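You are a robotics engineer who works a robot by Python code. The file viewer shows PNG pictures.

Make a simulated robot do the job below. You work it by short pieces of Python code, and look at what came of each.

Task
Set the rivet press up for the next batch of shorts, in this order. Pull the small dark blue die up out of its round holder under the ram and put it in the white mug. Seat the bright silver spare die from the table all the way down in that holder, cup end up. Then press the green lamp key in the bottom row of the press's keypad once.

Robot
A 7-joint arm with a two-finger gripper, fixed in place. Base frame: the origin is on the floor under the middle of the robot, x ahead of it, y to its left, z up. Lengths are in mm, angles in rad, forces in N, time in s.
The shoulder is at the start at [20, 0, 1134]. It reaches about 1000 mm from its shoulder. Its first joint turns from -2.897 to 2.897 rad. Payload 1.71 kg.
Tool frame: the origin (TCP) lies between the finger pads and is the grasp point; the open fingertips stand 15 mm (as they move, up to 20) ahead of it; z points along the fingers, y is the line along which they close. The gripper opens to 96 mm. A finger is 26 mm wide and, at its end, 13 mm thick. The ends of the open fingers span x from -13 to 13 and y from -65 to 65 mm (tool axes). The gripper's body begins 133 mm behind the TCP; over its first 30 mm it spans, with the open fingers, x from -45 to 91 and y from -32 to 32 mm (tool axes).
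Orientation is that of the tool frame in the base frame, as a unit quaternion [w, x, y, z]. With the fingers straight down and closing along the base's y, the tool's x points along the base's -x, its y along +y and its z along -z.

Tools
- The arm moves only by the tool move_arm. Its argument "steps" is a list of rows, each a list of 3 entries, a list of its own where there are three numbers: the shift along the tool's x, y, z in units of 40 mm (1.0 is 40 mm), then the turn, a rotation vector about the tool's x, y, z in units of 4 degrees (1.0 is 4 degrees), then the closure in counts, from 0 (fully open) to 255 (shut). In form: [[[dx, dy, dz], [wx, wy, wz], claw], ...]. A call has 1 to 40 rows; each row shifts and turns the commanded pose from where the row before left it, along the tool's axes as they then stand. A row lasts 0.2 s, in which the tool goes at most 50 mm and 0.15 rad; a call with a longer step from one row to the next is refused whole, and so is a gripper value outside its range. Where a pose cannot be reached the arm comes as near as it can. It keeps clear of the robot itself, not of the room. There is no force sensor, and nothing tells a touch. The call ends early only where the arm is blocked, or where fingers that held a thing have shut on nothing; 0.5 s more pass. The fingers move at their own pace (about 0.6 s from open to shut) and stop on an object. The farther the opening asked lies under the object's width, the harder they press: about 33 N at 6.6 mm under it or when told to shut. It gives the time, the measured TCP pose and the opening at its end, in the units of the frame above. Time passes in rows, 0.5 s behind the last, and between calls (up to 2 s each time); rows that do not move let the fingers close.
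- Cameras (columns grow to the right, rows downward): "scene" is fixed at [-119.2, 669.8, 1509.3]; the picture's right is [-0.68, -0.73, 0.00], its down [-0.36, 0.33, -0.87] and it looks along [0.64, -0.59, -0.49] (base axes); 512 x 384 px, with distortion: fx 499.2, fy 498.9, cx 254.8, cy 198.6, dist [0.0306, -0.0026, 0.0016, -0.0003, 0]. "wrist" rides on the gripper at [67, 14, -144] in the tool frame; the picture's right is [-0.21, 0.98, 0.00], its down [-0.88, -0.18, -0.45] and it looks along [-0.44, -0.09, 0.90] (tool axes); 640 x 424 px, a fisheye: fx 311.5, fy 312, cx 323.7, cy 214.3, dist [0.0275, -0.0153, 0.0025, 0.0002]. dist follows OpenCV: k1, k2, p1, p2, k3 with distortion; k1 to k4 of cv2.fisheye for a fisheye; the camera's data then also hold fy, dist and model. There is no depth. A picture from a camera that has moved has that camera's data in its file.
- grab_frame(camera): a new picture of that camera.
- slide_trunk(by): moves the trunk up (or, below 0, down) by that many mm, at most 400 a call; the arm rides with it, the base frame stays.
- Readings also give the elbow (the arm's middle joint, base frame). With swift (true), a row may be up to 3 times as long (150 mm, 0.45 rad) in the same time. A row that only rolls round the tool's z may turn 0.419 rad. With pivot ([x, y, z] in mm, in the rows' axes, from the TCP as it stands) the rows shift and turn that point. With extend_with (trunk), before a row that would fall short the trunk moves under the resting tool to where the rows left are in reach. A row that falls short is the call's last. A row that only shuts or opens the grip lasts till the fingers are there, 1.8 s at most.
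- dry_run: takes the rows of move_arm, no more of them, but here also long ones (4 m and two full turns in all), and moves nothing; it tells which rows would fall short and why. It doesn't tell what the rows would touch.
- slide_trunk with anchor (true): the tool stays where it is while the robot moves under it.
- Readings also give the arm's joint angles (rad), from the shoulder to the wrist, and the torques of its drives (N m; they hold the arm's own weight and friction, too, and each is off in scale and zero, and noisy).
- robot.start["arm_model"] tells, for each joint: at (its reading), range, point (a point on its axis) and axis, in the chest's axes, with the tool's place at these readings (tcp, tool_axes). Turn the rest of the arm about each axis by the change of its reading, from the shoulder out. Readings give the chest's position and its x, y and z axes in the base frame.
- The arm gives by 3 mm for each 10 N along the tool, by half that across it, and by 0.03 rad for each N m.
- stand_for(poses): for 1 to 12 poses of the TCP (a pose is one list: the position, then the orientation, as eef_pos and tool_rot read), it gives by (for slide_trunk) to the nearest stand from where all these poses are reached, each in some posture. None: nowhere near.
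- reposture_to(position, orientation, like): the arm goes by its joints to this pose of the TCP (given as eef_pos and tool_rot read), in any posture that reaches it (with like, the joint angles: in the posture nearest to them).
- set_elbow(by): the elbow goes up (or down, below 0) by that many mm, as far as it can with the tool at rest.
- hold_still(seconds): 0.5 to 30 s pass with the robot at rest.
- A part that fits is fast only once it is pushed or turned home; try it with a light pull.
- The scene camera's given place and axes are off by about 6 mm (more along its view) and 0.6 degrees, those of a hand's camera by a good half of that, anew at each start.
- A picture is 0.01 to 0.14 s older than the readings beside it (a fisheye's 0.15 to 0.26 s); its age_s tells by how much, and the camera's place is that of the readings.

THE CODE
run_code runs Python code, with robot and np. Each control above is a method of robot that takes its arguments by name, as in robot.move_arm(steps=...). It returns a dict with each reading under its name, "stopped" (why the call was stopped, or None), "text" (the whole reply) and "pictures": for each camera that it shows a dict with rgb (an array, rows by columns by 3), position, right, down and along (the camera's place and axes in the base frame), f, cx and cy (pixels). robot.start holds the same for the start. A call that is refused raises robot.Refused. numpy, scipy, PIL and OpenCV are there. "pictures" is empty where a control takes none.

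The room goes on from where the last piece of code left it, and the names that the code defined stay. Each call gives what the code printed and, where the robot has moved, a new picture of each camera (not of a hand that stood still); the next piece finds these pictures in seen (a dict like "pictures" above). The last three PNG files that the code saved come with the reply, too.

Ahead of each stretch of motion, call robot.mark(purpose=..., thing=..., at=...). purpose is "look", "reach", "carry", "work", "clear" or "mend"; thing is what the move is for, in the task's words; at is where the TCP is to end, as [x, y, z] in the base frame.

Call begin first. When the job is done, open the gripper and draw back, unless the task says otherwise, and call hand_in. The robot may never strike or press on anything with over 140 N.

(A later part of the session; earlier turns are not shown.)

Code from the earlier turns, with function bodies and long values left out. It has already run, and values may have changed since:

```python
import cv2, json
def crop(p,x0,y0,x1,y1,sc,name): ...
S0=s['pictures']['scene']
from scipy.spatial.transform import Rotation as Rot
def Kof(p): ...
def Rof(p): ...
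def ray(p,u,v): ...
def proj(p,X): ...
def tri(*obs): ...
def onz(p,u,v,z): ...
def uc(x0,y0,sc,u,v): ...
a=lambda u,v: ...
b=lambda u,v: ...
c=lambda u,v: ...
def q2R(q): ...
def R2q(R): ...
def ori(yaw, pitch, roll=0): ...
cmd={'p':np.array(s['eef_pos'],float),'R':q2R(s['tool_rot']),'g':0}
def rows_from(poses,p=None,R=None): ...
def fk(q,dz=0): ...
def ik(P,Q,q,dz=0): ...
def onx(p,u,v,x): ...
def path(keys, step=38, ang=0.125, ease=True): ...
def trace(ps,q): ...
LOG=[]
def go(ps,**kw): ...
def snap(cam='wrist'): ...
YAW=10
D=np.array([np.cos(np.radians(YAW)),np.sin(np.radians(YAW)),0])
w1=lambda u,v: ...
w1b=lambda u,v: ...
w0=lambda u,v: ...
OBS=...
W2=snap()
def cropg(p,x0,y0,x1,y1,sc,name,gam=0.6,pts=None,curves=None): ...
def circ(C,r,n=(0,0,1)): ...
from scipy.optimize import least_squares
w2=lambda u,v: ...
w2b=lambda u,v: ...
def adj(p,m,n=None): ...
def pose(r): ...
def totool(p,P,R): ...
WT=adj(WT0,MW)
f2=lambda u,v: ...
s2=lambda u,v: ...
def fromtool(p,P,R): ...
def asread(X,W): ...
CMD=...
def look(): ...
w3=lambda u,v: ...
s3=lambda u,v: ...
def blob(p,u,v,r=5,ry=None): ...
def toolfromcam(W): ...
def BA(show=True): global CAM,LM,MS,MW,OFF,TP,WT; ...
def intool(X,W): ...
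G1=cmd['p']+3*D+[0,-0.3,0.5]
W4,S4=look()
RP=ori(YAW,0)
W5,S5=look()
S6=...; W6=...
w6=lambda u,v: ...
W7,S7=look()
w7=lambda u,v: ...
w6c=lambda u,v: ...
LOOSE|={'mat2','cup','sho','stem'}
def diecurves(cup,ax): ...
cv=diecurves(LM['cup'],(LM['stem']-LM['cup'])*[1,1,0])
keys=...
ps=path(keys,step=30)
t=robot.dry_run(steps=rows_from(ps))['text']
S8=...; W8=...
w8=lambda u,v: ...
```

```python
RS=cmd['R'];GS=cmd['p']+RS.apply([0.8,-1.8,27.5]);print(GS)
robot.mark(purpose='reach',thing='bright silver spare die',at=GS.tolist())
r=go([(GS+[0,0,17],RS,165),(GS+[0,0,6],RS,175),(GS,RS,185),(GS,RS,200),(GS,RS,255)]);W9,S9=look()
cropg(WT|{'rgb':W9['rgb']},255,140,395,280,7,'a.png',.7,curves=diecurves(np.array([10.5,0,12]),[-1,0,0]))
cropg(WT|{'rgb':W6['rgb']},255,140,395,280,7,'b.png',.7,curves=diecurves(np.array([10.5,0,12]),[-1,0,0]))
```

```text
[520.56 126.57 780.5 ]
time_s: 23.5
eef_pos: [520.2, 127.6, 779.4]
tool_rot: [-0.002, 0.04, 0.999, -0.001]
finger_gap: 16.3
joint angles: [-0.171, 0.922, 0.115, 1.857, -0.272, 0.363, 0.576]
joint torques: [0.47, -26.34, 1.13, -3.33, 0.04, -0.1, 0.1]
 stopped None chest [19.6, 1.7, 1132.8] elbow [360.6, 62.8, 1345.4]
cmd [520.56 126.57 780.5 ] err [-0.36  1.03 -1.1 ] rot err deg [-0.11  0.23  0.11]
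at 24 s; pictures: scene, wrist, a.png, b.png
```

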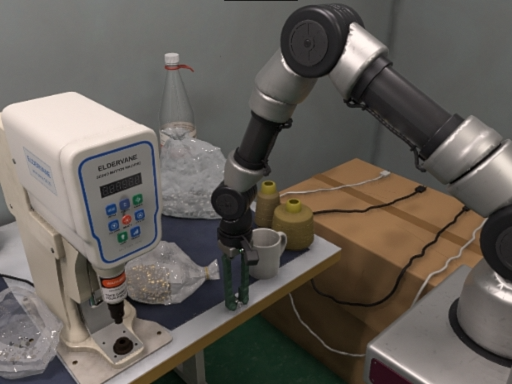

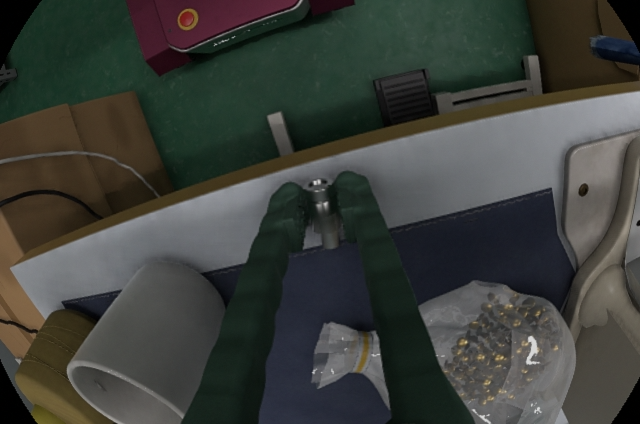

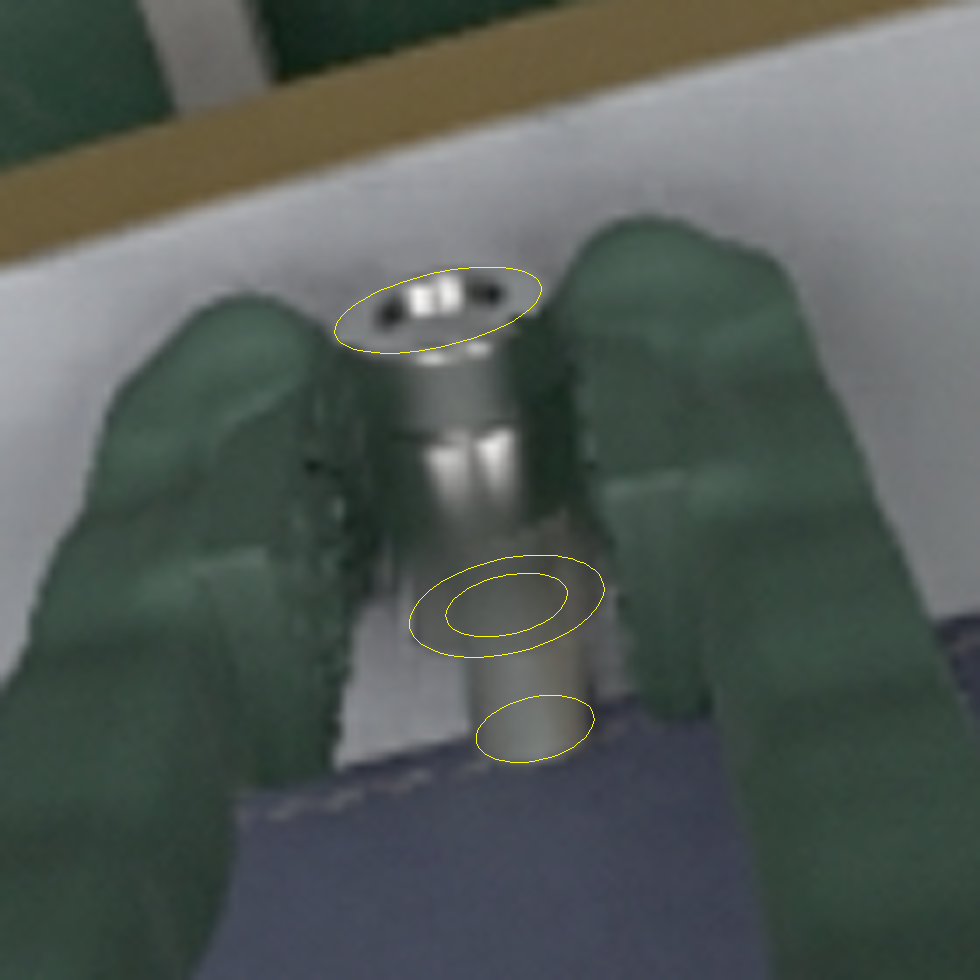

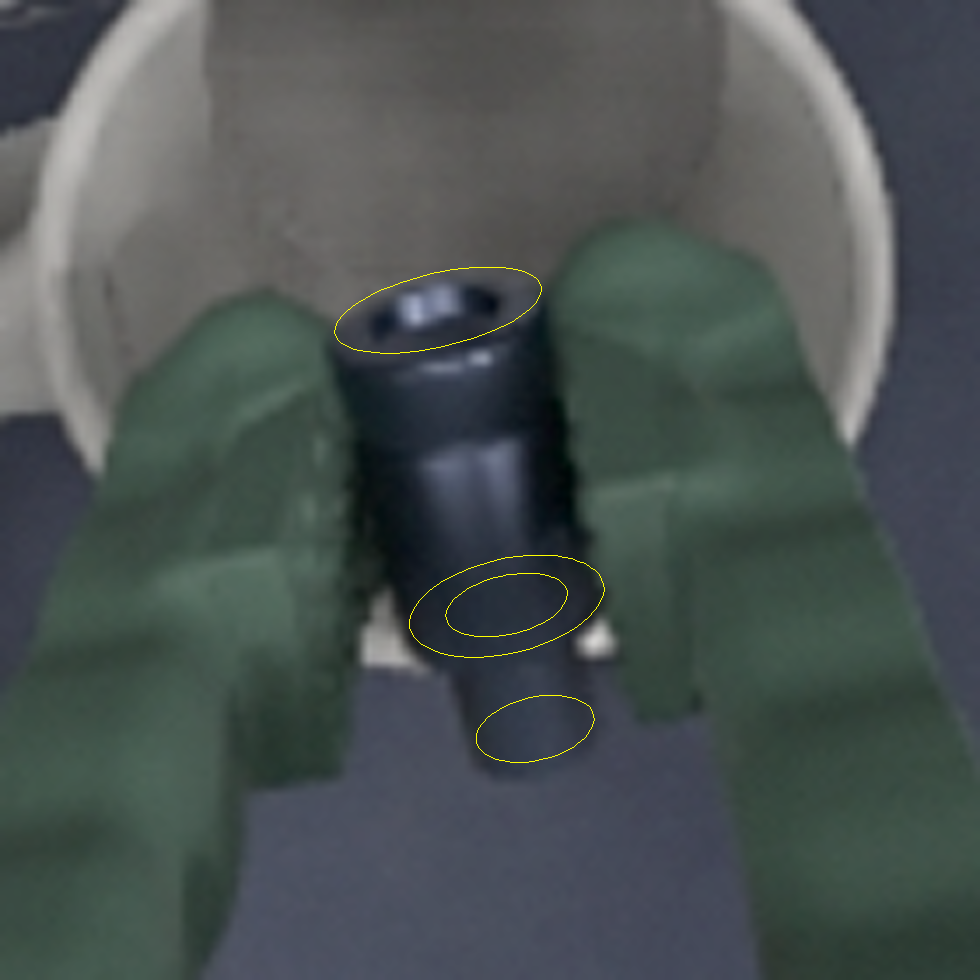

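```python
w9=lambda u,v:(W9,*uc(255,140,7,u,v)); w5=lambda u,v:(W5,*uc(255,140,7,u,v)); w4=lambda u,v:(W4,*uc(255,110,7,u,v))
OBS['pR']+=[blob(W9,583,190,8,10)];OBS['mat']+=[(W9,551,187.5)];OBS['mat2']+=[(W9,62,301)];OBS['tc']+=[(W9,10.5,267.5)]
OBS['dietop']+=[w4(437,538)]
BA(False)
print('spare in hand',intool(LM['cup'],W9),intool(LM['stem'],W9),'table',intool(LM['mat'],W9),'blue in hand',intool(LM['dietop'],W4),LM['dietop'])
print('hole from W5',onz(CAM[id(W5)],*w5(572,806)[1:],LM['dietop'][2]-26))
H0=G1+[0,0,18]-1*D
keys=[(*cmd['p'],-4.7,90,-180,255),(*(cmd['p']+[0,0,25]),-4.7,90,-180,255),(505,160,860,2,72,-125,255),(478,255,872,10,36,-50,255),(487,342,842,YAW,7,-9,255),(*(H0-38*D),YAW,0,0,255),(*(H0-22*D),YAW,0,0,255)]
ps=path(keys,step=34,ang=0.135);print(np.array([p[0] for p in ps]).round(0).tolist())
print(robot.dry_run(steps=rows_from(ps+[(H0,RP,255),(H0-[0,0,25],RP,255)]))['text'])
```

```text
chi2 285.6367594065639 dof 247 MW [ 1.2  -1.51  0.97] [-0.24  0.08 -0.1 ] sd [0.18 0.36 0.57] MS [ 0.56 -3.06  2.34] [-0.51  0.07 -0.07] pad [  8.28  23.4  -20.91   0.38] camtool [  67.65   15.36 -142.46] off [0.11 0.67 0.54]
true-cmd [1.84 0.7  0.75] [-0.08 -0.02 -0.02]  read-cmd [2.  0.6 0.6]  cam-cmd [2.96 1.95 1.14]
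true-cmd [ 0.37 -1.54 -0.63] [-0.06  0.01  0.24]  read-cmd [-0.83 -0.84 -0.67]  cam-cmd [ 0.78 -1.97  1.02]
true-cmd [0.14 0.94 2.79] [-0.04  0.18 -0.13]  read-cmd [-0.7  0.4  0.2]  cam-cmd [0.67 0.61 0.75]
true-cmd [-1.85  0.19 -0.34] [-0.07  0.18 -0.09]  read-cmd [-1.38 -0.62 -0.6 ]  cam-cmd [-1.63  1.01  0.67]
true-cmd [ 0.04  0.68 -0.05] [-0.01  0.22 -0.09]  read-cmd [-0.54  1.66  0.1 ]  cam-cmd [-0.4   1.3   0.58]
true-cmd [0.39 1.43 0.42] [0.16 0.05 0.11]  read-cmd [ 0.3 -0.2  0.3]  cam-cmd [ 1.67  1.25 -0.39]
true-cmd [-0.14  2.15 -0.35] [0.01 0.21 0.05]  read-cmd [-1.94  1.66 -0.3 ]  cam-cmd [1.9  1.46 1.34]
true-cmd [-0.09  0.73  1.6 ] [ 0.13 -0.18  0.09]  read-cmd [0.3 1.1 1.8]  cam-cmd [0.09 0.61 1.95]
true-cmd [0.51 0.28 0.08] [-0.12  0.15  0.02]  read-cmd [-0.36  1.03 -1.1 ]  cam-cmd [ 0.36 -0.17  0.71]
true-cmd [-0.09  1.1   1.11] [0.08 0.03 0.02]  read-cmd [0.  0.7 1.6]  cam-cmd [0.38 2.04 2.19]
spare in hand [10.63  1.28 10.83] [-27.87   1.63  11.52] table [-23.32 151.63  19.24] blue in hand [10.4   0.24  8.1 ] [561.24 380.48 824.82]
hole from W5 [562.47 380.67 798.82]
[[521.0, 127.0, 797.0], [519.0, 129.0, 825.0], [517.0, 133.0, 837.0], [515.0, 138.0, 844.0], [513.0, 142.0, 849.0], [510.0, 147.0, 853.0], [508.0, 152.0, 857.0], [506.0, 158.0, 859.0], [503.0, 165.0, 861.0], [500.0, 172.0, 863.0], [497.0, 180.0, 865.0], [493.0, 188.0, 867.0], [490.0, 198.0, 868.0], [486.0, 207.0, 869.0], [484.0, 217.0, 870.0], [481.0, 227.0, 871.0], [479.0, 238.0, 872.0], [478.0, 248.0, 872.0], [478.0, 259.0, 872.0], [478.0, 270.0, 870.0], [479.0, 282.0, 866.0], [480.0, 294.0, 862.0], [481.0, 307.0, 856.0], [483.0, 321.0, 850.0], [486.0, 337.0, 844.0], [493.0, 353.0, 838.0], [514.0, 372.0, 833.0], [530.0, 375.0, 832.0]]
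every row is in reach
at 24 s; pictures: scene, wrist
```

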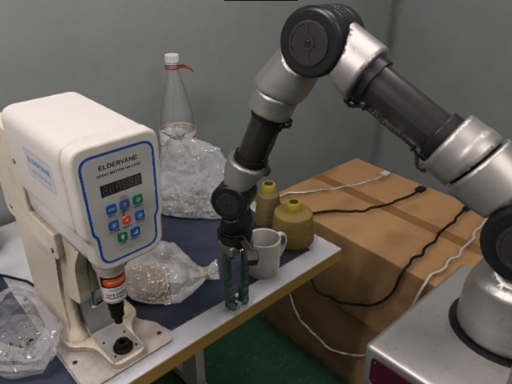

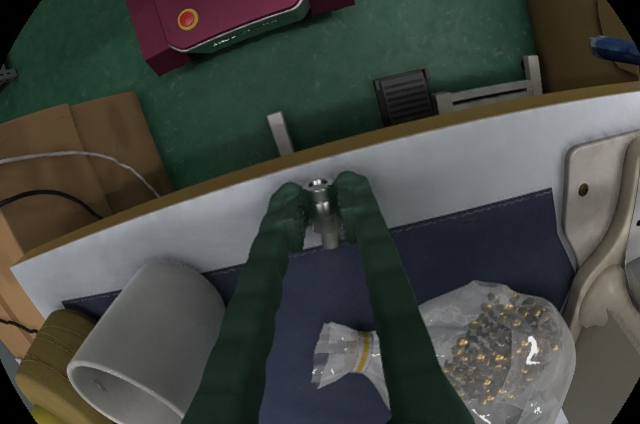

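```python
H0=G1+[0,-0.5,17.5]-2.5*D
keys=[(*cmd['p'],-4.7,90,-180,255),(*(cmd['p']+[0,0,25]),-4.7,90,-180,255),(505,160,860,2,72,-125,255),(478,255,872,10,36,-50,255),(487,342,842,YAW,7,-9,255),(*(H0-34*D+[0,0,1]),YAW,0,0,255),(*(H0-12*D+[0,0,1]),YAW,0,0,255)]
ps=path(keys,step=34,ang=0.135)+[(H0-3*D+[0,0,.5],RP,255),(H0,RP,255)]
robot.mark(purpose='carry',thing='bright silver spare die',at=H0.tolist())
r=go(ps);W10,S10=look()
cropg(W10,255,140,395,310,7,'a.png',.6)
cropg(S10,90,305,190,384,10,'b.png',.8)
```

```text
time_s: 30.0
eef_pos: [550.3, 378.6, 831.2]
tool_rot: [-0.064, 0.705, 0.064, 0.704]
finger_gap: 16.3
joint angles: [-0.644, 1.398, 0.288, 1.829, 0.499, -1.794, 2.927]
joint torques: [0.27, -27.13, 2.69, -0.94, -0.2, -1.49, 0.05]
 stopped None chest [18.9, 0.0, 1130.1] elbow [335.7, 250.8, 1160.6]
cmd [550.67 377.7  832.  ] err [-0.37  0.9  -0.8 ] rot err deg [-0.01  0.08  0.38]
at 30 s; pictures: scene, wrist, a.png, b.png
```

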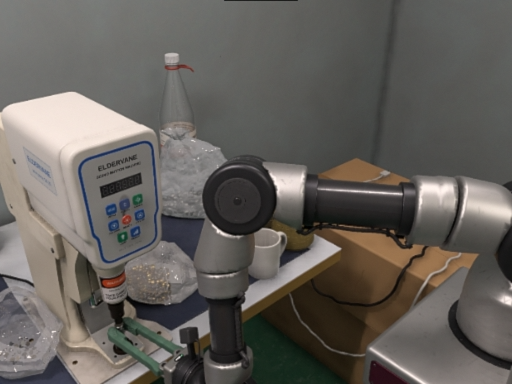

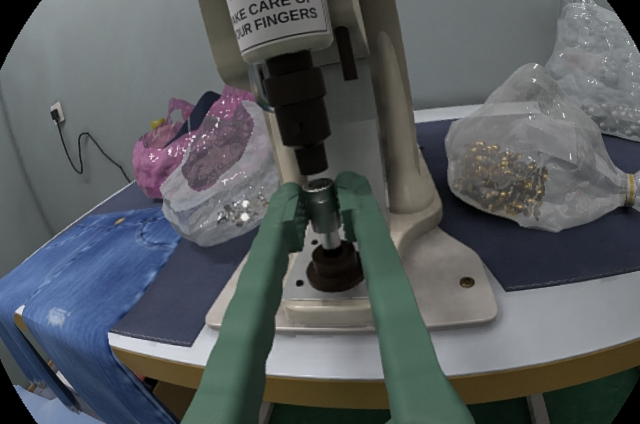

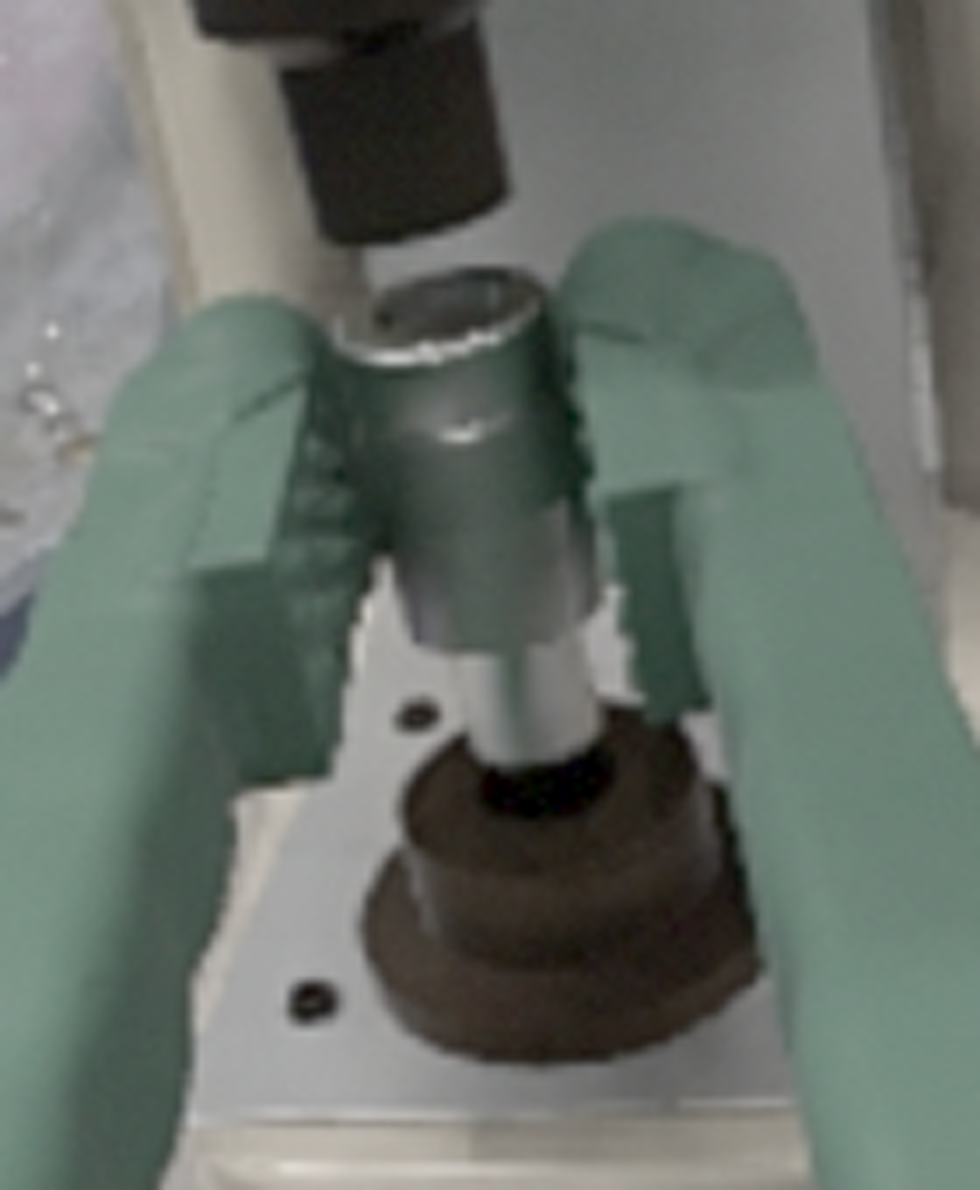

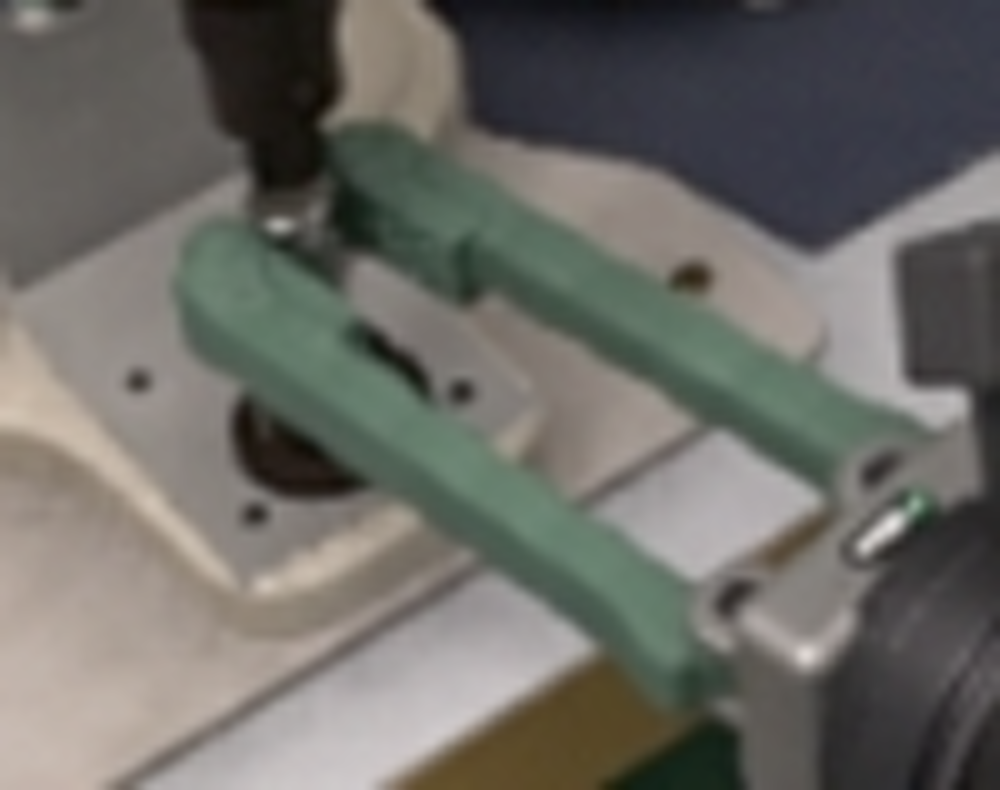

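```python
w10=lambda u,v:(W10,*uc(255,140,7,u,v))
OBS['pR']+=[blob(W10,467,282,10,8)];OBS['sFL']+=[blob(*w10(313,1003),6,5)];OBS['sBL']+=[blob(*w10(417,715),4,4)]
OBS['hole']=[w5(571,806),w10(549,781),(S0,*blob(S6,122.3,343,3)[1:])];LOOSE.add('hole')
# rivets in the bag as extra marks across the near views
def track(A,B,u,v,du,dv,r=7,sr=10):
    ga=cv2.cvtColor(A['rgb'],cv2.COLOR_RGB2GRAY);gb=cv2.cvtColor(B['rgb'],cv2.COLOR_RGB2GRAY)
    p,st,er=cv2.calcOpticalFlowPyrLK(ga,gb,np.float32([[u,v]]),np.float32([[u+du,v+dv]]),winSize=(2*r+1,2*r+1),maxLevel=1,flags=cv2.OPTFLOW_USE_INITIAL_FLOW)
    return B,float(p[0,0]),float(p[0,1])
BA(False)
HC=LM['dietop']-[0,0,26]
for W in (W4,W5,W10):print('hole in tool',intool(HC,W),intool(LM['hole'],W))
def ontz(u,v,z): return onz(WT,u,v,z)
print('blue top',ontz(*w5(438,327)[1:],8.3),'stem',ontz(*w5(535,750)[1:],8.3))
print('spare top',ontz(*w10(438,315)[1:],11),'stem',ontz(*w10(536,733)[1:],11))
print(LM['hole'],HC)
cropg(CAM[id(W10)],305,220,365,270,18,'a.png',.5,curves=[circ(HC,5.5),circ(HC,12.5),circ(HC+[0,0,5],5.2)])
cropg(CAM[id(W5)],305,220,365,270,18,'b.png',.5,curves=[circ(HC,5.5),circ(HC,12.5),circ(HC+[0,0,6.5],5.2)])
```

```text
chi2 292.0224808191677 dof 268 MW [ 1.2 -1.5  1. ] [-0.23  0.08 -0.1 ] sd [0.18 0.35 0.56] MS [ 0.56 -3.04  2.38] [-0.51  0.07 -0.08] pad [  8.28  23.4  -20.91   0.38] camtool [  67.64   15.36 -142.44] off [0.09 0.7  0.46]
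true-cmd [1.84 0.71 0.72] [-0.09 -0.02 -0.02]  read-cmd [2.  0.6 0.6]  cam-cmd [2.96 1.95 1.14]
true-cmd [ 0.35 -1.54 -0.66] [-0.06  0.01  0.24]  read-cmd [-0.83 -0.84 -0.67]  cam-cmd [ 0.78 -1.97  1.02]
true-cmd [0.12 0.95 2.76] [-0.04  0.18 -0.13]  read-cmd [-0.7  0.4  0.2]  cam-cmd [0.67 0.61 0.75]
true-cmd [-1.88  0.19 -0.37] [-0.07  0.18 -0.09]  read-cmd [-1.38 -0.62 -0.6 ]  cam-cmd [-1.63  1.01  0.67]
true-cmd [ 0.    0.68 -0.07] [-0.01  0.22 -0.09]  read-cmd [-0.54  1.66  0.1 ]  cam-cmd [-0.4   1.3   0.58]
true-cmd [0.38 1.44 0.4 ] [0.16 0.05 0.11]  read-cmd [ 0.3 -0.2  0.3]  cam-cmd [ 1.67  1.25 -0.39]
true-cmd [-0.15  2.15 -0.42] [0.01 0.22 0.05]  read-cmd [-1.94  1.66 -0.3 ]  cam-cmd [1.9  1.46 1.34]
true-cmd [0.08 0.93 0.  ] [0.02 0.05 0.35]  read-cmd [-0.37  0.9  -0.8 ]  cam-cmd [0.27 1.13 0.31]
true-cmd [-0.09  0.74  1.57] [ 0.13 -0.18  0.09]  read-cmd [0.3 1.1 1.8]  cam-cmd [0.09 0.61 1.95]
true-cmd [0.49 0.29 0.05] [-0.12  0.15  0.02]  read-cmd [-0.36  1.03 -1.1 ]  cam-cmd [ 0.36 -0.17  0.71]
true-cmd [-0.1   1.11  1.08] [0.08 0.03 0.02]  read-cmd [0.  0.7 1.6]  cam-cmd [0.38 2.04 2.19]
hole in tool [-15.61   0.25   8.22] [-15.08   0.33   8.78]
hole in tool [-34.27   1.76   8.18] [-33.74   1.84   8.75]
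hole in tool [-33.21   0.07  10.65] [-32.69   0.15  11.21]
blue top [10.29  0.06  8.3 ] stem [-27.47  -0.05   8.3 ]
spare top [10.21 -0.01 11.  ] stem [-27.55   0.08  11.  ]
[561.79 380.51 799.31] [561.22 380.48 798.78]
at 30 s; pictures: a.png, b.png
```

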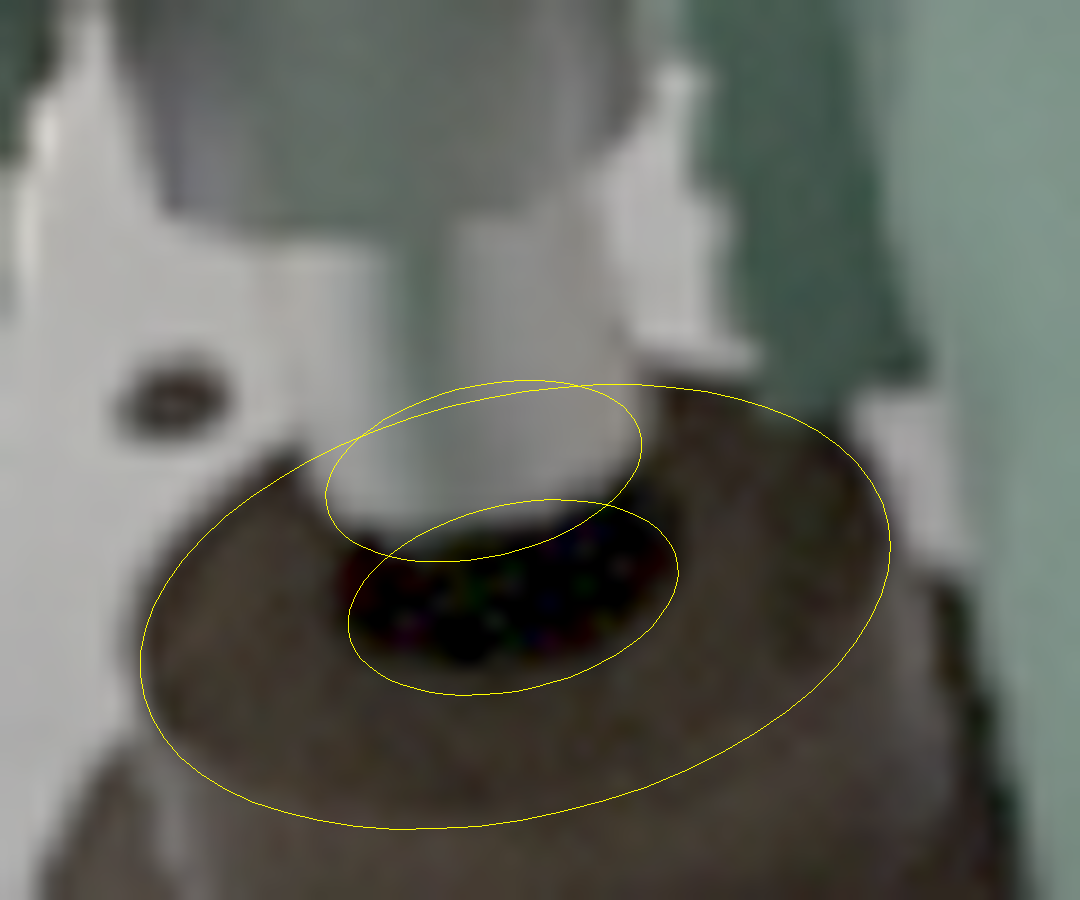

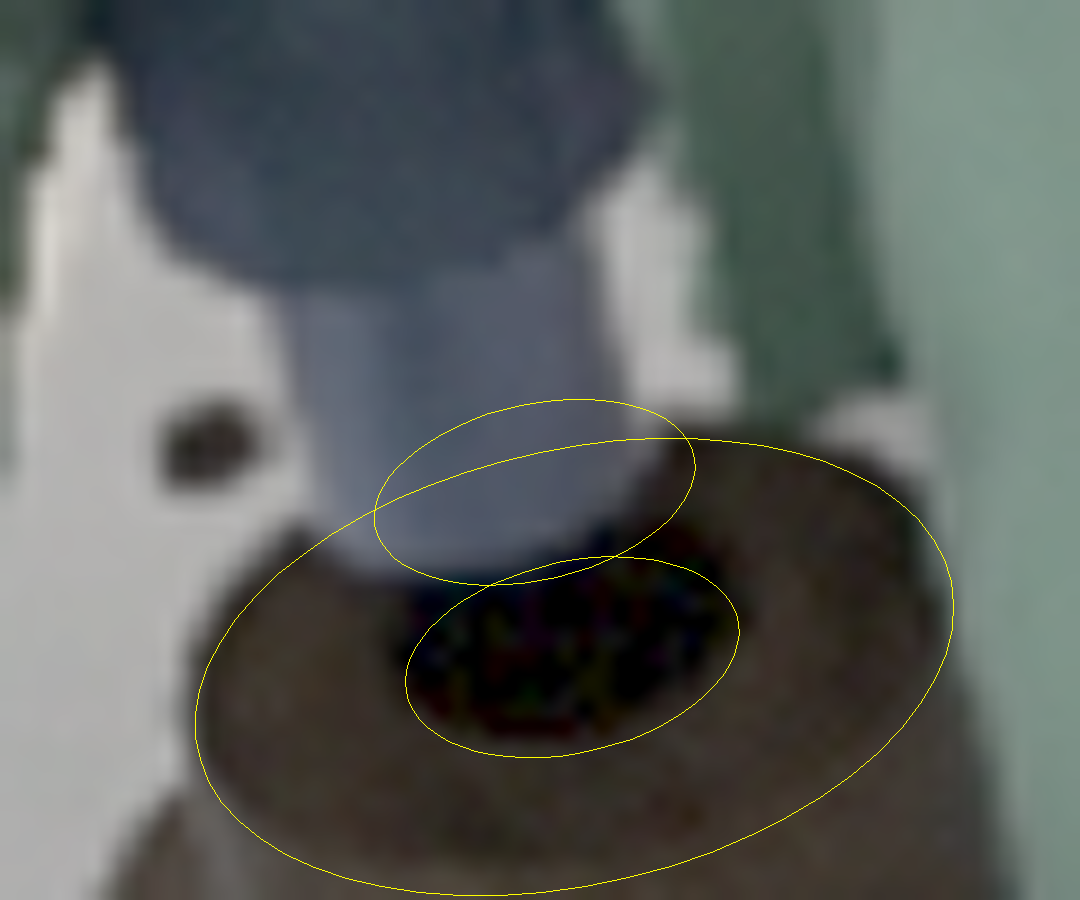

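```python
robot.mark(purpose='work',thing='bright silver spare die',at=(H0-[0,0,17.5]).tolist())
r=go([(H0-[0,0,h],RP,255) for h in (2,4)]);W11,S11=look()
def relpose(Wref,W):
    # small shift of the hand, from the three nearest screws
    C=CAM[id(Wref)];d0=CMD[id(W)][0]-CMD[id(Wref)][0];ks=[('pR',10,8),('sFL',6,5)];o=[]
    for k,rx,ry in ks:
        uv=proj(C,LM[k]-d0)[0];o.append(np.array(blob(W,*uv,rx,ry)[1:])-uv)
    return np.array(o)
print(relpose(W10,W10),relpose(W10,W11))
cropg(W11,305,215,365,265,18,'a.png',.5)
```

```text
time_s: 30.6
eef_pos: [549.6, 378.7, 826.2]
tool_rot: [-0.063, 0.705, 0.065, 0.704]
finger_gap: 16.3
joint angles: [-0.648, 1.41, 0.288, 1.819, 0.499, -1.796, 2.927]
joint torques: [-0.03, -27.86, 2.67, -1.13, -0.22, -1.6, 0.06]
 stopped None chest [19.0, 0.1, 1130.2] elbow [334.7, 252.8, 1155.5]
cmd [550.67 377.7  828.  ] err [-1.07  1.   -1.8 ] rot err deg [-0.17  0.07  0.38]
[[ 0.04 -0.05]
 [-0.1   0.01]] [[-0.21  2.62]
 [-0.11  2.53]]
at 31 s; pictures: scene, wrist, a.png
```

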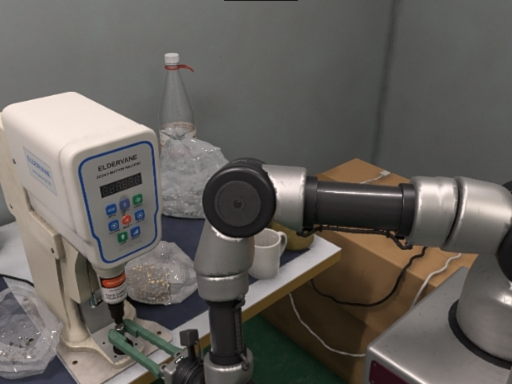

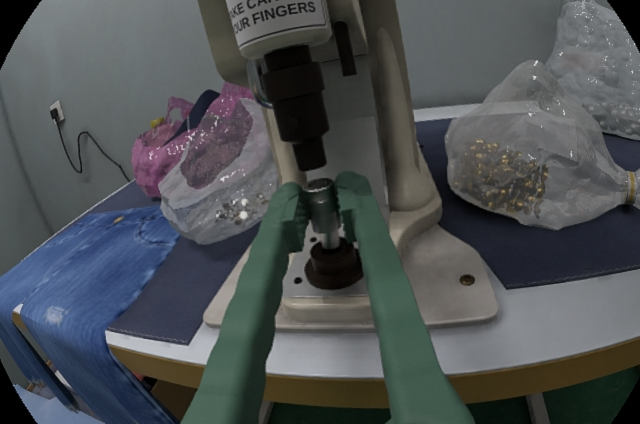

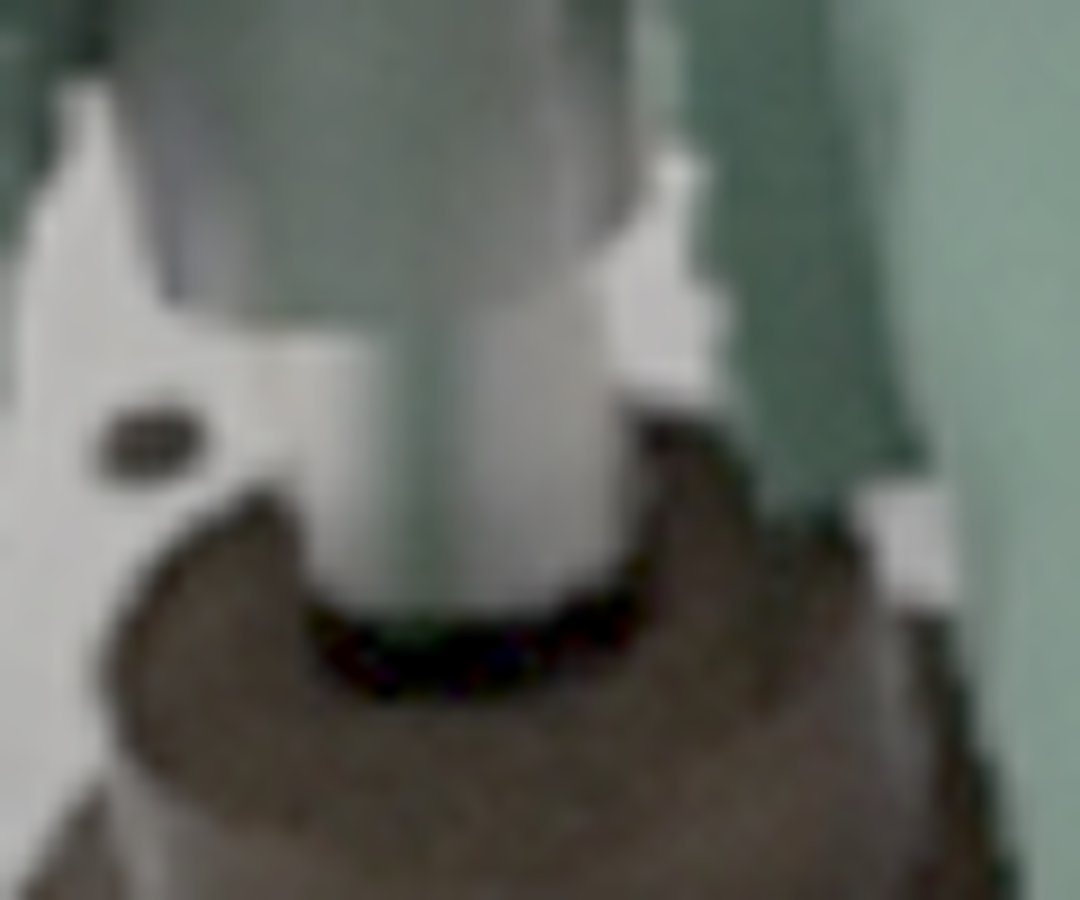

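```python
Wn=snap();CMD[id(Wn)]=CMD[id(W11)];print(relpose(W10,Wn),toolfromcam(Wn)[0],toolfromcam(W11)[0])
# depth of many features from W4 and W10 (18 mm apart), then pose of any near view
gray=lambda W:cv2.cvtColor(W['rgb'],cv2.COLOR_RGB2GRAY)
mask=np.zeros((424,640),np.uint8);mask[15:400,40:610]=255
cv2.fillPoly(mask,[np.array([[165,424],[260,175],[375,155],[490,424]])],0)
F=cv2.goodFeaturesToTrack(gray(W10),400,0.01,6,mask=mask)
def lk(A,B,F):
    p,st,_=cv2.calcOpticalFlowPyrLK(gray(A),gray(B),F,None,winSize=(13,13),maxLevel=3)
    b_,st2,_=cv2.calcOpticalFlowPyrLK(gray(B),gray(A),p,None,winSize=(13,13),maxLevel=3)
    return p.reshape(-1,2),(st.ravel()>0)&(np.linalg.norm((b_-F).reshape(-1,2),axis=1)<.3)
p4,ok=lk(W10,W4,F);FX=[];FF=[]
for f_,p_,o_ in zip(F.reshape(-1,2),p4,ok):
    if o_:
        X,e=tri((CAM[id(W10)],*f_),(CAM[id(W4)],*p_));d=(X-CAM[id(W10)]['position'])
        if e.max()/np.linalg.norm(d)*311<.35 and d@CAM[id(W10)]['along']>0 and 90<np.linalg.norm(d)<2500:FX.append(X);FF.append(f_)
FX=np.array(FX);FF=np.float32(FF).reshape(-1,1,2);print(len(FX))
def vpose(W):
    p,ok=lk(W10,W,FF);P,R=TP[id(W10)]
    f=least_squares(lambda x:(proj(fromtool(WT,P+x[:3],Rot.from_rotvec(x[3:]/200)*R),FX[ok])-p[ok]).ravel(),np.zeros(6),loss='cauchy',f_scale=.3,diff_step=None)
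    P2_,R2_=P+f.x[:3],Rot.from_rotvec(f.x[3:]/200)*R
    print('n',ok.sum(),'med',np.median(abs(f.fun)).round(2),'shift',f.x[:3],'rot',np.degrees(f.x[3:]/200),'hole in tool',R2_.inv().apply(HC-P2_));return P2_,R2_
for W in (W4,W5,W11,Wn):vpose(W)
```

```text
[[-0.21  2.62]
 [-0.12  2.52]] [550.29 379.14 827.06] [550.29 379.14 827.06]
198
n 198 med 0.05 shift [  2.21   0.78 -17.54] rot [-0.04  0.17 -0.44] hole in tool [-15.65   0.37   8.38]
n 195 med 0.1 shift [2.93 2.29 0.58] rot [-0.05  0.15 -0.38] hole in tool [-33.77   1.73   7.47]
n 189 med 0.14 shift [ 0.9  -0.3  -2.72] rot [-0.06  0.01 -0.01] hole in tool [-30.49  -0.42   9.83]
n 177 med 0.16 shift [ 0.9  -0.29 -2.71] rot [-0.06  0.01 -0.01] hole in tool [-30.5   -0.41   9.83]
at 31 s; pictures: none, as the robot has not moved
```

```python
from scipy.ndimage import map_coordinates, gaussian_filter
def sshift(A,B,poly):
    ga=gaussian_filter(A['rgb'].astype(float),(.6,.6,0));gb=gaussian_filter(B['rgb'].astype(float),(.6,.6,0))
    m=np.zeros(ga.shape[:2],np.uint8)
    for pl in poly: cv2.fillPoly(m,[np.array([s3(*p) for p in pl]).round().astype(np.int32)],1)
    yy,xx=np.nonzero(m)
    def rs(x): return np.concatenate([map_coordinates(gb[...,k],[yy+x[1],xx+x[0]],order=3,mode='nearest')-ga[yy,xx,k] for k in (0,1)])
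    best=min(((dx,dy) for dx in range(-4,5) for dy in range(-3,9)),key=lambda d:np.abs(gb[np.clip(yy+d[1],0,383),xx+d[0]]-ga[yy,xx]).sum())
    return least_squares(rs,np.array(best,float)+.01,loss='soft_l1',f_scale=4,diff_step=None).x
body=[[(800,480),(880,430),(940,480),(860,590),(830,680),(770,660),(690,600),(740,550),(790,590)]]
fing=[[(520,220),(820,400),(800,450),(490,290)],[(400,360),(660,520),(620,610),(350,450)]]
cam=[[(890,240),(990,210),(1000,380),(900,390)]]
P10,R10=TP[id(W10)]
for nm,S,W in (('4',S4,W4),('5',S5,W5),('11',S11,W11)):
    P,R=vpose(W)
    for pn,pl,t in (('body',body,[25,-15,-130]),('fing',fing,[0,0,-70]),('cam',cam,[75,5,-145])):
        pr=proj(CAM['s'],P+R.apply(t))[0]-proj(CAM['s'],P10+R10.apply(t))[0]
        print(nm,pn,'seen',sshift(S10,S,pl),'pred',pr)
print('per mm forward',proj(CAM['s'],P10+D)[0]-proj(CAM['s'],P10)[0],'up',proj(CAM['s'],P10+[0,0,1])[0]-proj(CAM['s'],P10)[0])
```

```text
n 198 med 0.05 shift [  2.21   0.78 -17.54] rot [-0.04  0.17 -0.44] hole in tool [-15.65   0.37   8.38]
4 body seen [-0.78  7.25] pred [-0.8   7.03]
4 fing seen [-0.97  6.48] pred [-0.31  6.67]
4 cam seen [-0.85  7.68] pred [-1.    7.46]
n 195 med 0.1 shift [2.93 2.29 0.58] rot [-0.05  0.15 -0.38] hole in tool [-33.77   1.73   7.47]
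5 body seen [-2.51 -0.73] pred [-2.64 -0.38]
5 fing seen [-0.49  0.28] pred [-2.24 -0.4 ]
5 cam seen [-2.56 -0.96] pred [-2.74 -0.39]
n 189 med 0.14 shift [ 0.9  -0.3  -2.72] rot [-0.06  0.01 -0.01] hole in tool [-30.49  -0.42   9.83]
11 body seen [0.24 2.26] pred [-0.04  0.75]
11 fing seen [-0.75  1.38] pred [0.02 0.72]
11 cam seen [0.23 2.28] pred [-0.1   0.83]
per mm forward [-0.36 -0.24] up [-0.07 -0.4 ]
at 31 s; pictures: none, as the robot has not moved
```

```python
def settle():
    r=robot.hold_still(seconds=0.5);LOG.append(r);print(r['time_s'],r['eef_pos'],r['finger_gap'],r['joint torques']);return look()
W12,S12=settle()
P,R=vpose(W12)
for pn,pl,t in (('body',body,[25,-15,-130]),('cam',cam,[75,5,-145])):
    print(pn,'seen',sshift(S10,S12,pl),'pred',proj(CAM['s'],P+R.apply(t))[0]-proj(CAM['s'],P10+R10.apply(t))[0])
cropg(W12,305,215,365,265,18,'a.png',.5)
```

```text
31.1 [549.7, 378.7, 826.5] 16.3 [0.14, -27.85, 2.48, -0.91, -0.28, -1.57, 0.09]
n 117 med 0.19 shift [ 0.02  0.41 -4.33] rot [-0.05  0.05  0.03] hole in tool [-28.87   0.45  10.58]
body seen [0.17 2.28] pred [0.02 1.88]
cam seen [0.19 2.3 ] pred [-0.05  1.95]
at 31 s; pictures: scene, wrist, a.png
```

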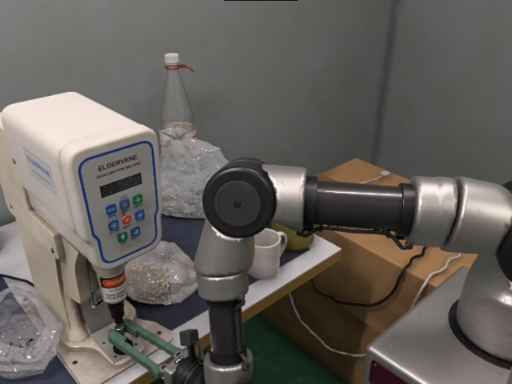

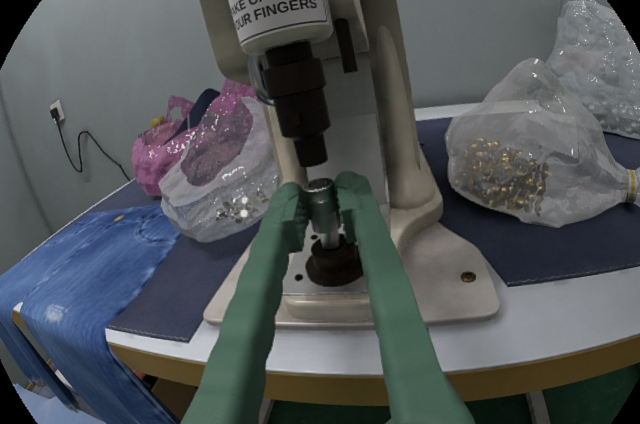

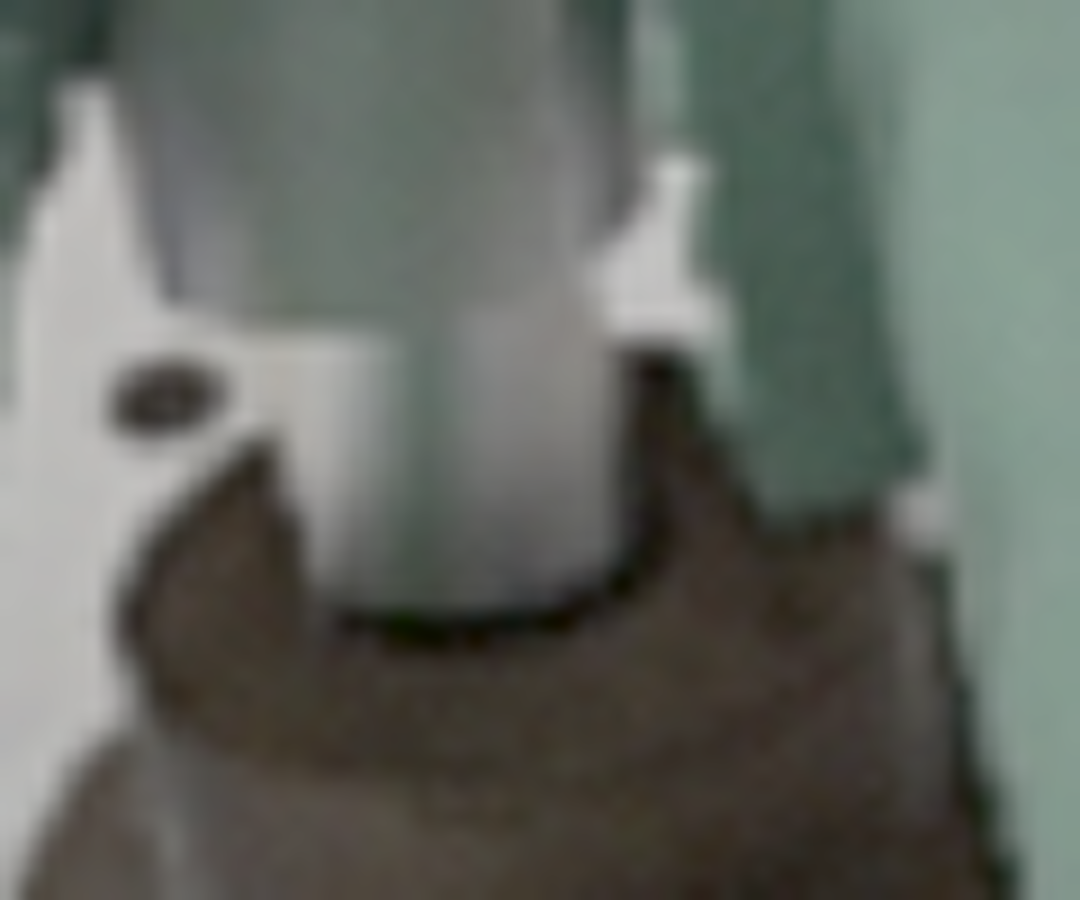

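```python
H1=cmd['p']+RP.apply([0,0.4,0])
r=go([(H1-[0,0,h],RP,255) for h in (0.5,2,4,6.5)]);W13,S13=settle()
P,R=vpose(W13)
cropg(W13,275,160,385,280,9,'a.png',.55)
```

```text
time_s: 32.1
eef_pos: [550.0, 378.2, 825.7]
tool_rot: [-0.065, 0.701, 0.063, 0.707]
finger_gap: 16.3
joint angles: [-0.648, 1.419, 0.286, 1.808, 0.494, -1.801, 2.929]
joint torques: [0.92, -20.03, 1.71, 0.66, 0.43, 1.41, 0.13]
 stopped None chest [17.1, -0.7, 1130.3] elbow [337.3, 253.7, 1153.9]
cmd [550.74 377.31 821.5 ] err [-0.74  0.89  4.2 ] rot err deg [ 0.2  -0.47  0.39]
32.6 [550.1, 378.2, 825.7] 16.3 [1.32, -20.58, 1.97, 0.99, 0.52, 1.44, 0.09]
n 192 med 0.08 shift [ 0.57 -0.05 -5.14] rot [ 0.21 -0.52  0.  ] hole in tool [-28.17  -0.02   9.83]
at 33 s; pictures: scene, wrist, a.png
```

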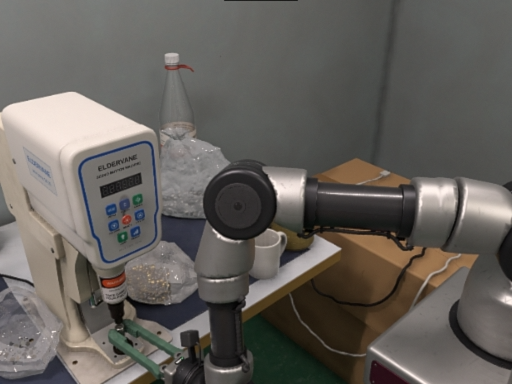

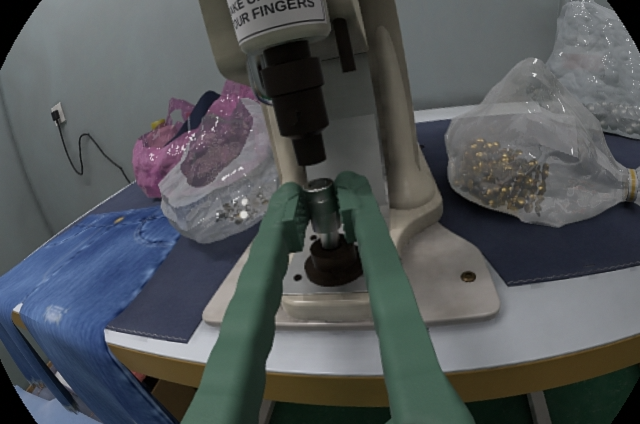

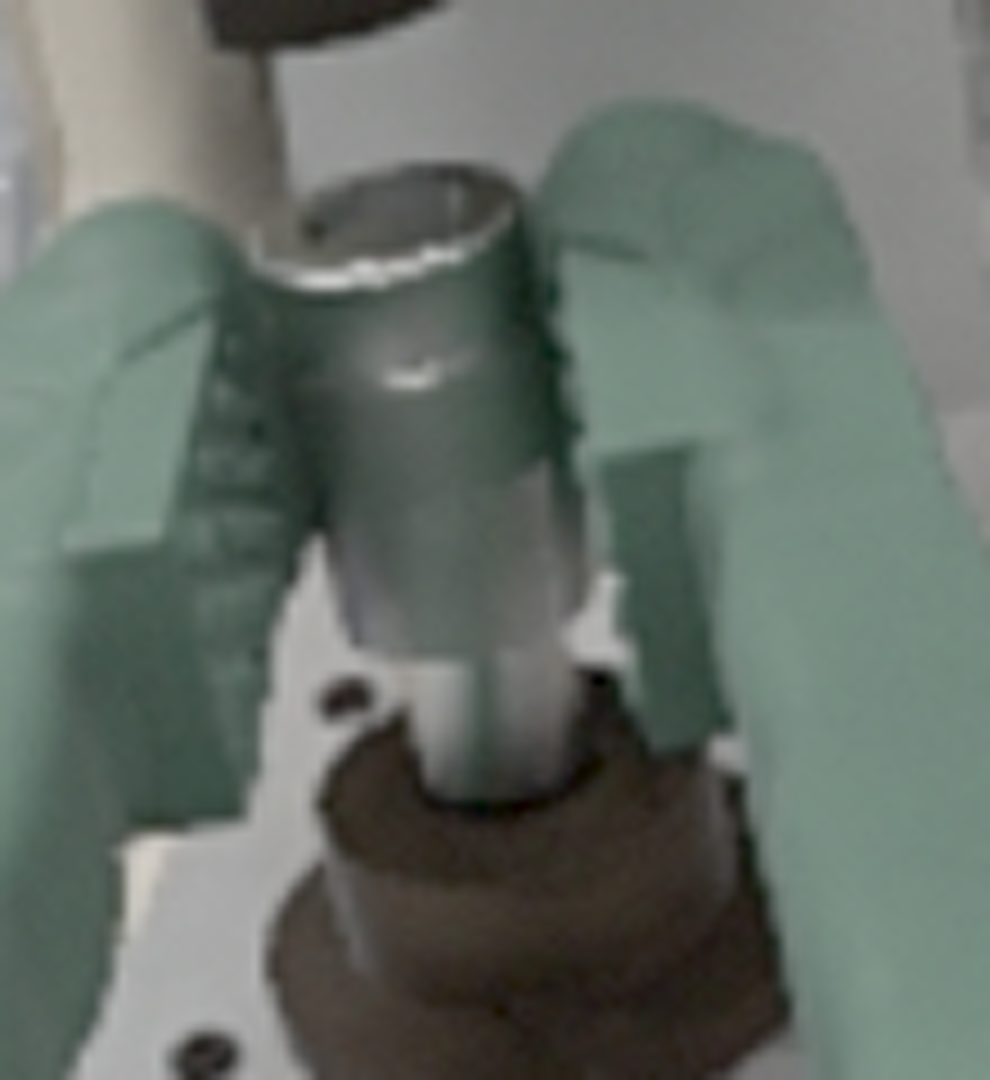

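```python
def avg(n=8,cam='wrist'):
    L=[snap(cam) for _ in range(n)];return dict(L[0],rgb=np.mean([l['rgb'].astype(float) for l in L],0))
Wa=avg()
cropg(Wa,305,215,365,265,18,'a.png',.5)
C=fromtool(WT,P,R)|{'rgb':Wa['rgb']}
HT=LM['hole']
cropg(C,305,215,365,265,18,'b.png',.5,curves=[circ(HT,5.6),circ(HT,12.7),circ(P+R.apply([-27.5,0.08,11]),5.2)])
g=Wa['rgb'].mean(2)
print(np.arange(319,346));print(g[238:254,319:346].round(0).astype(int))
```

```text
[319 320 321 322 323 324 325 326 327 328 329 330 331 332 333 334 335 336 337 338 339 340 341 342 343 344 345]
[[ 59  64  98 107 103  92  80  64  48  34  34  42  51  54  52  50  50  50  40  29  20   7   4   4   5  19  29]
 [ 24  45  92 103  99  88  77  61  46  33  33  38  45  48  47  46  46  45  34  21  10   5   4   5   5   8  16]
 [  9  35  80  96  93  81  70  55  42  30  30  34  39  43  41  41  41  40  29  16   6   5   6   7   5   4  10]
 [  8  29  66  87  85  73  62  50  37  28  26  30  34  36  36  35  36  34  23  13   6   6   7   7   6   4   7]
 [ 10  25  53  76  74  63  54  44  33  25  24  26  30  30  30  30  29  29  20  11   6   5   8  11   8   7   5]
 [  9  13  30  63  64  52  46  37  28  20  19  22  24  25  24  24  26  25  17  10   6   3   5   8   8   8   6]
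 [  8   7  16  52  55  44  39  32  24  18  17  19  20  21  20  21  23  22  15   8   5   2   3   7   8   9   7]
 [  9   6  12  44  46  36  33  27  21  17  15  16  17  16  16  17  19  18  12   6   2   2   4   8  10   9   8]
 [ 10   7   8  33  35  29  28  23  18  14  13  14  14  13  12  14  17  13   6   2   1   3   7  10  11   9   8]
 [  9   8   5  16  21  22  24  20  17  13  13  13  13  11   8   9   9   6   2   2   3   7  10  12  11  10   9]
 [ 10   8   5   5   8  13  17  14  11  10   9   9   9   8   5   4   2   3   4   5   7  11  12  12  11  11  10]
 [ 11  10   8   5   3   3   3   2   1   1   1   1   2   1   1   1   2   6   9  12  13  13  13  12  11  11  11]
 [ 11  11  11   9   7   6   5   3   2   1   2   2   2   3   5   7   8  11  12  13  13  13  13  12  12  12  12]
 [ 11  11  10  10   9   9   9   7   6   6   6   5   5   7   9  10  12  12  13  13  13  12  12  11  11  11  12]
 [ 12  12  11  10  10  10  11  11  10  11  10  10   9  10  10  12  11  11  11  12  13  12  12  11  11  11  12]
 [ 12  12  11  11   9  10  11  11  11  10  11  11  10  11  11  11  11  10  12  12  12  12  12  12  12  14  14]]
at 33 s; pictures: a.png, b.png
```

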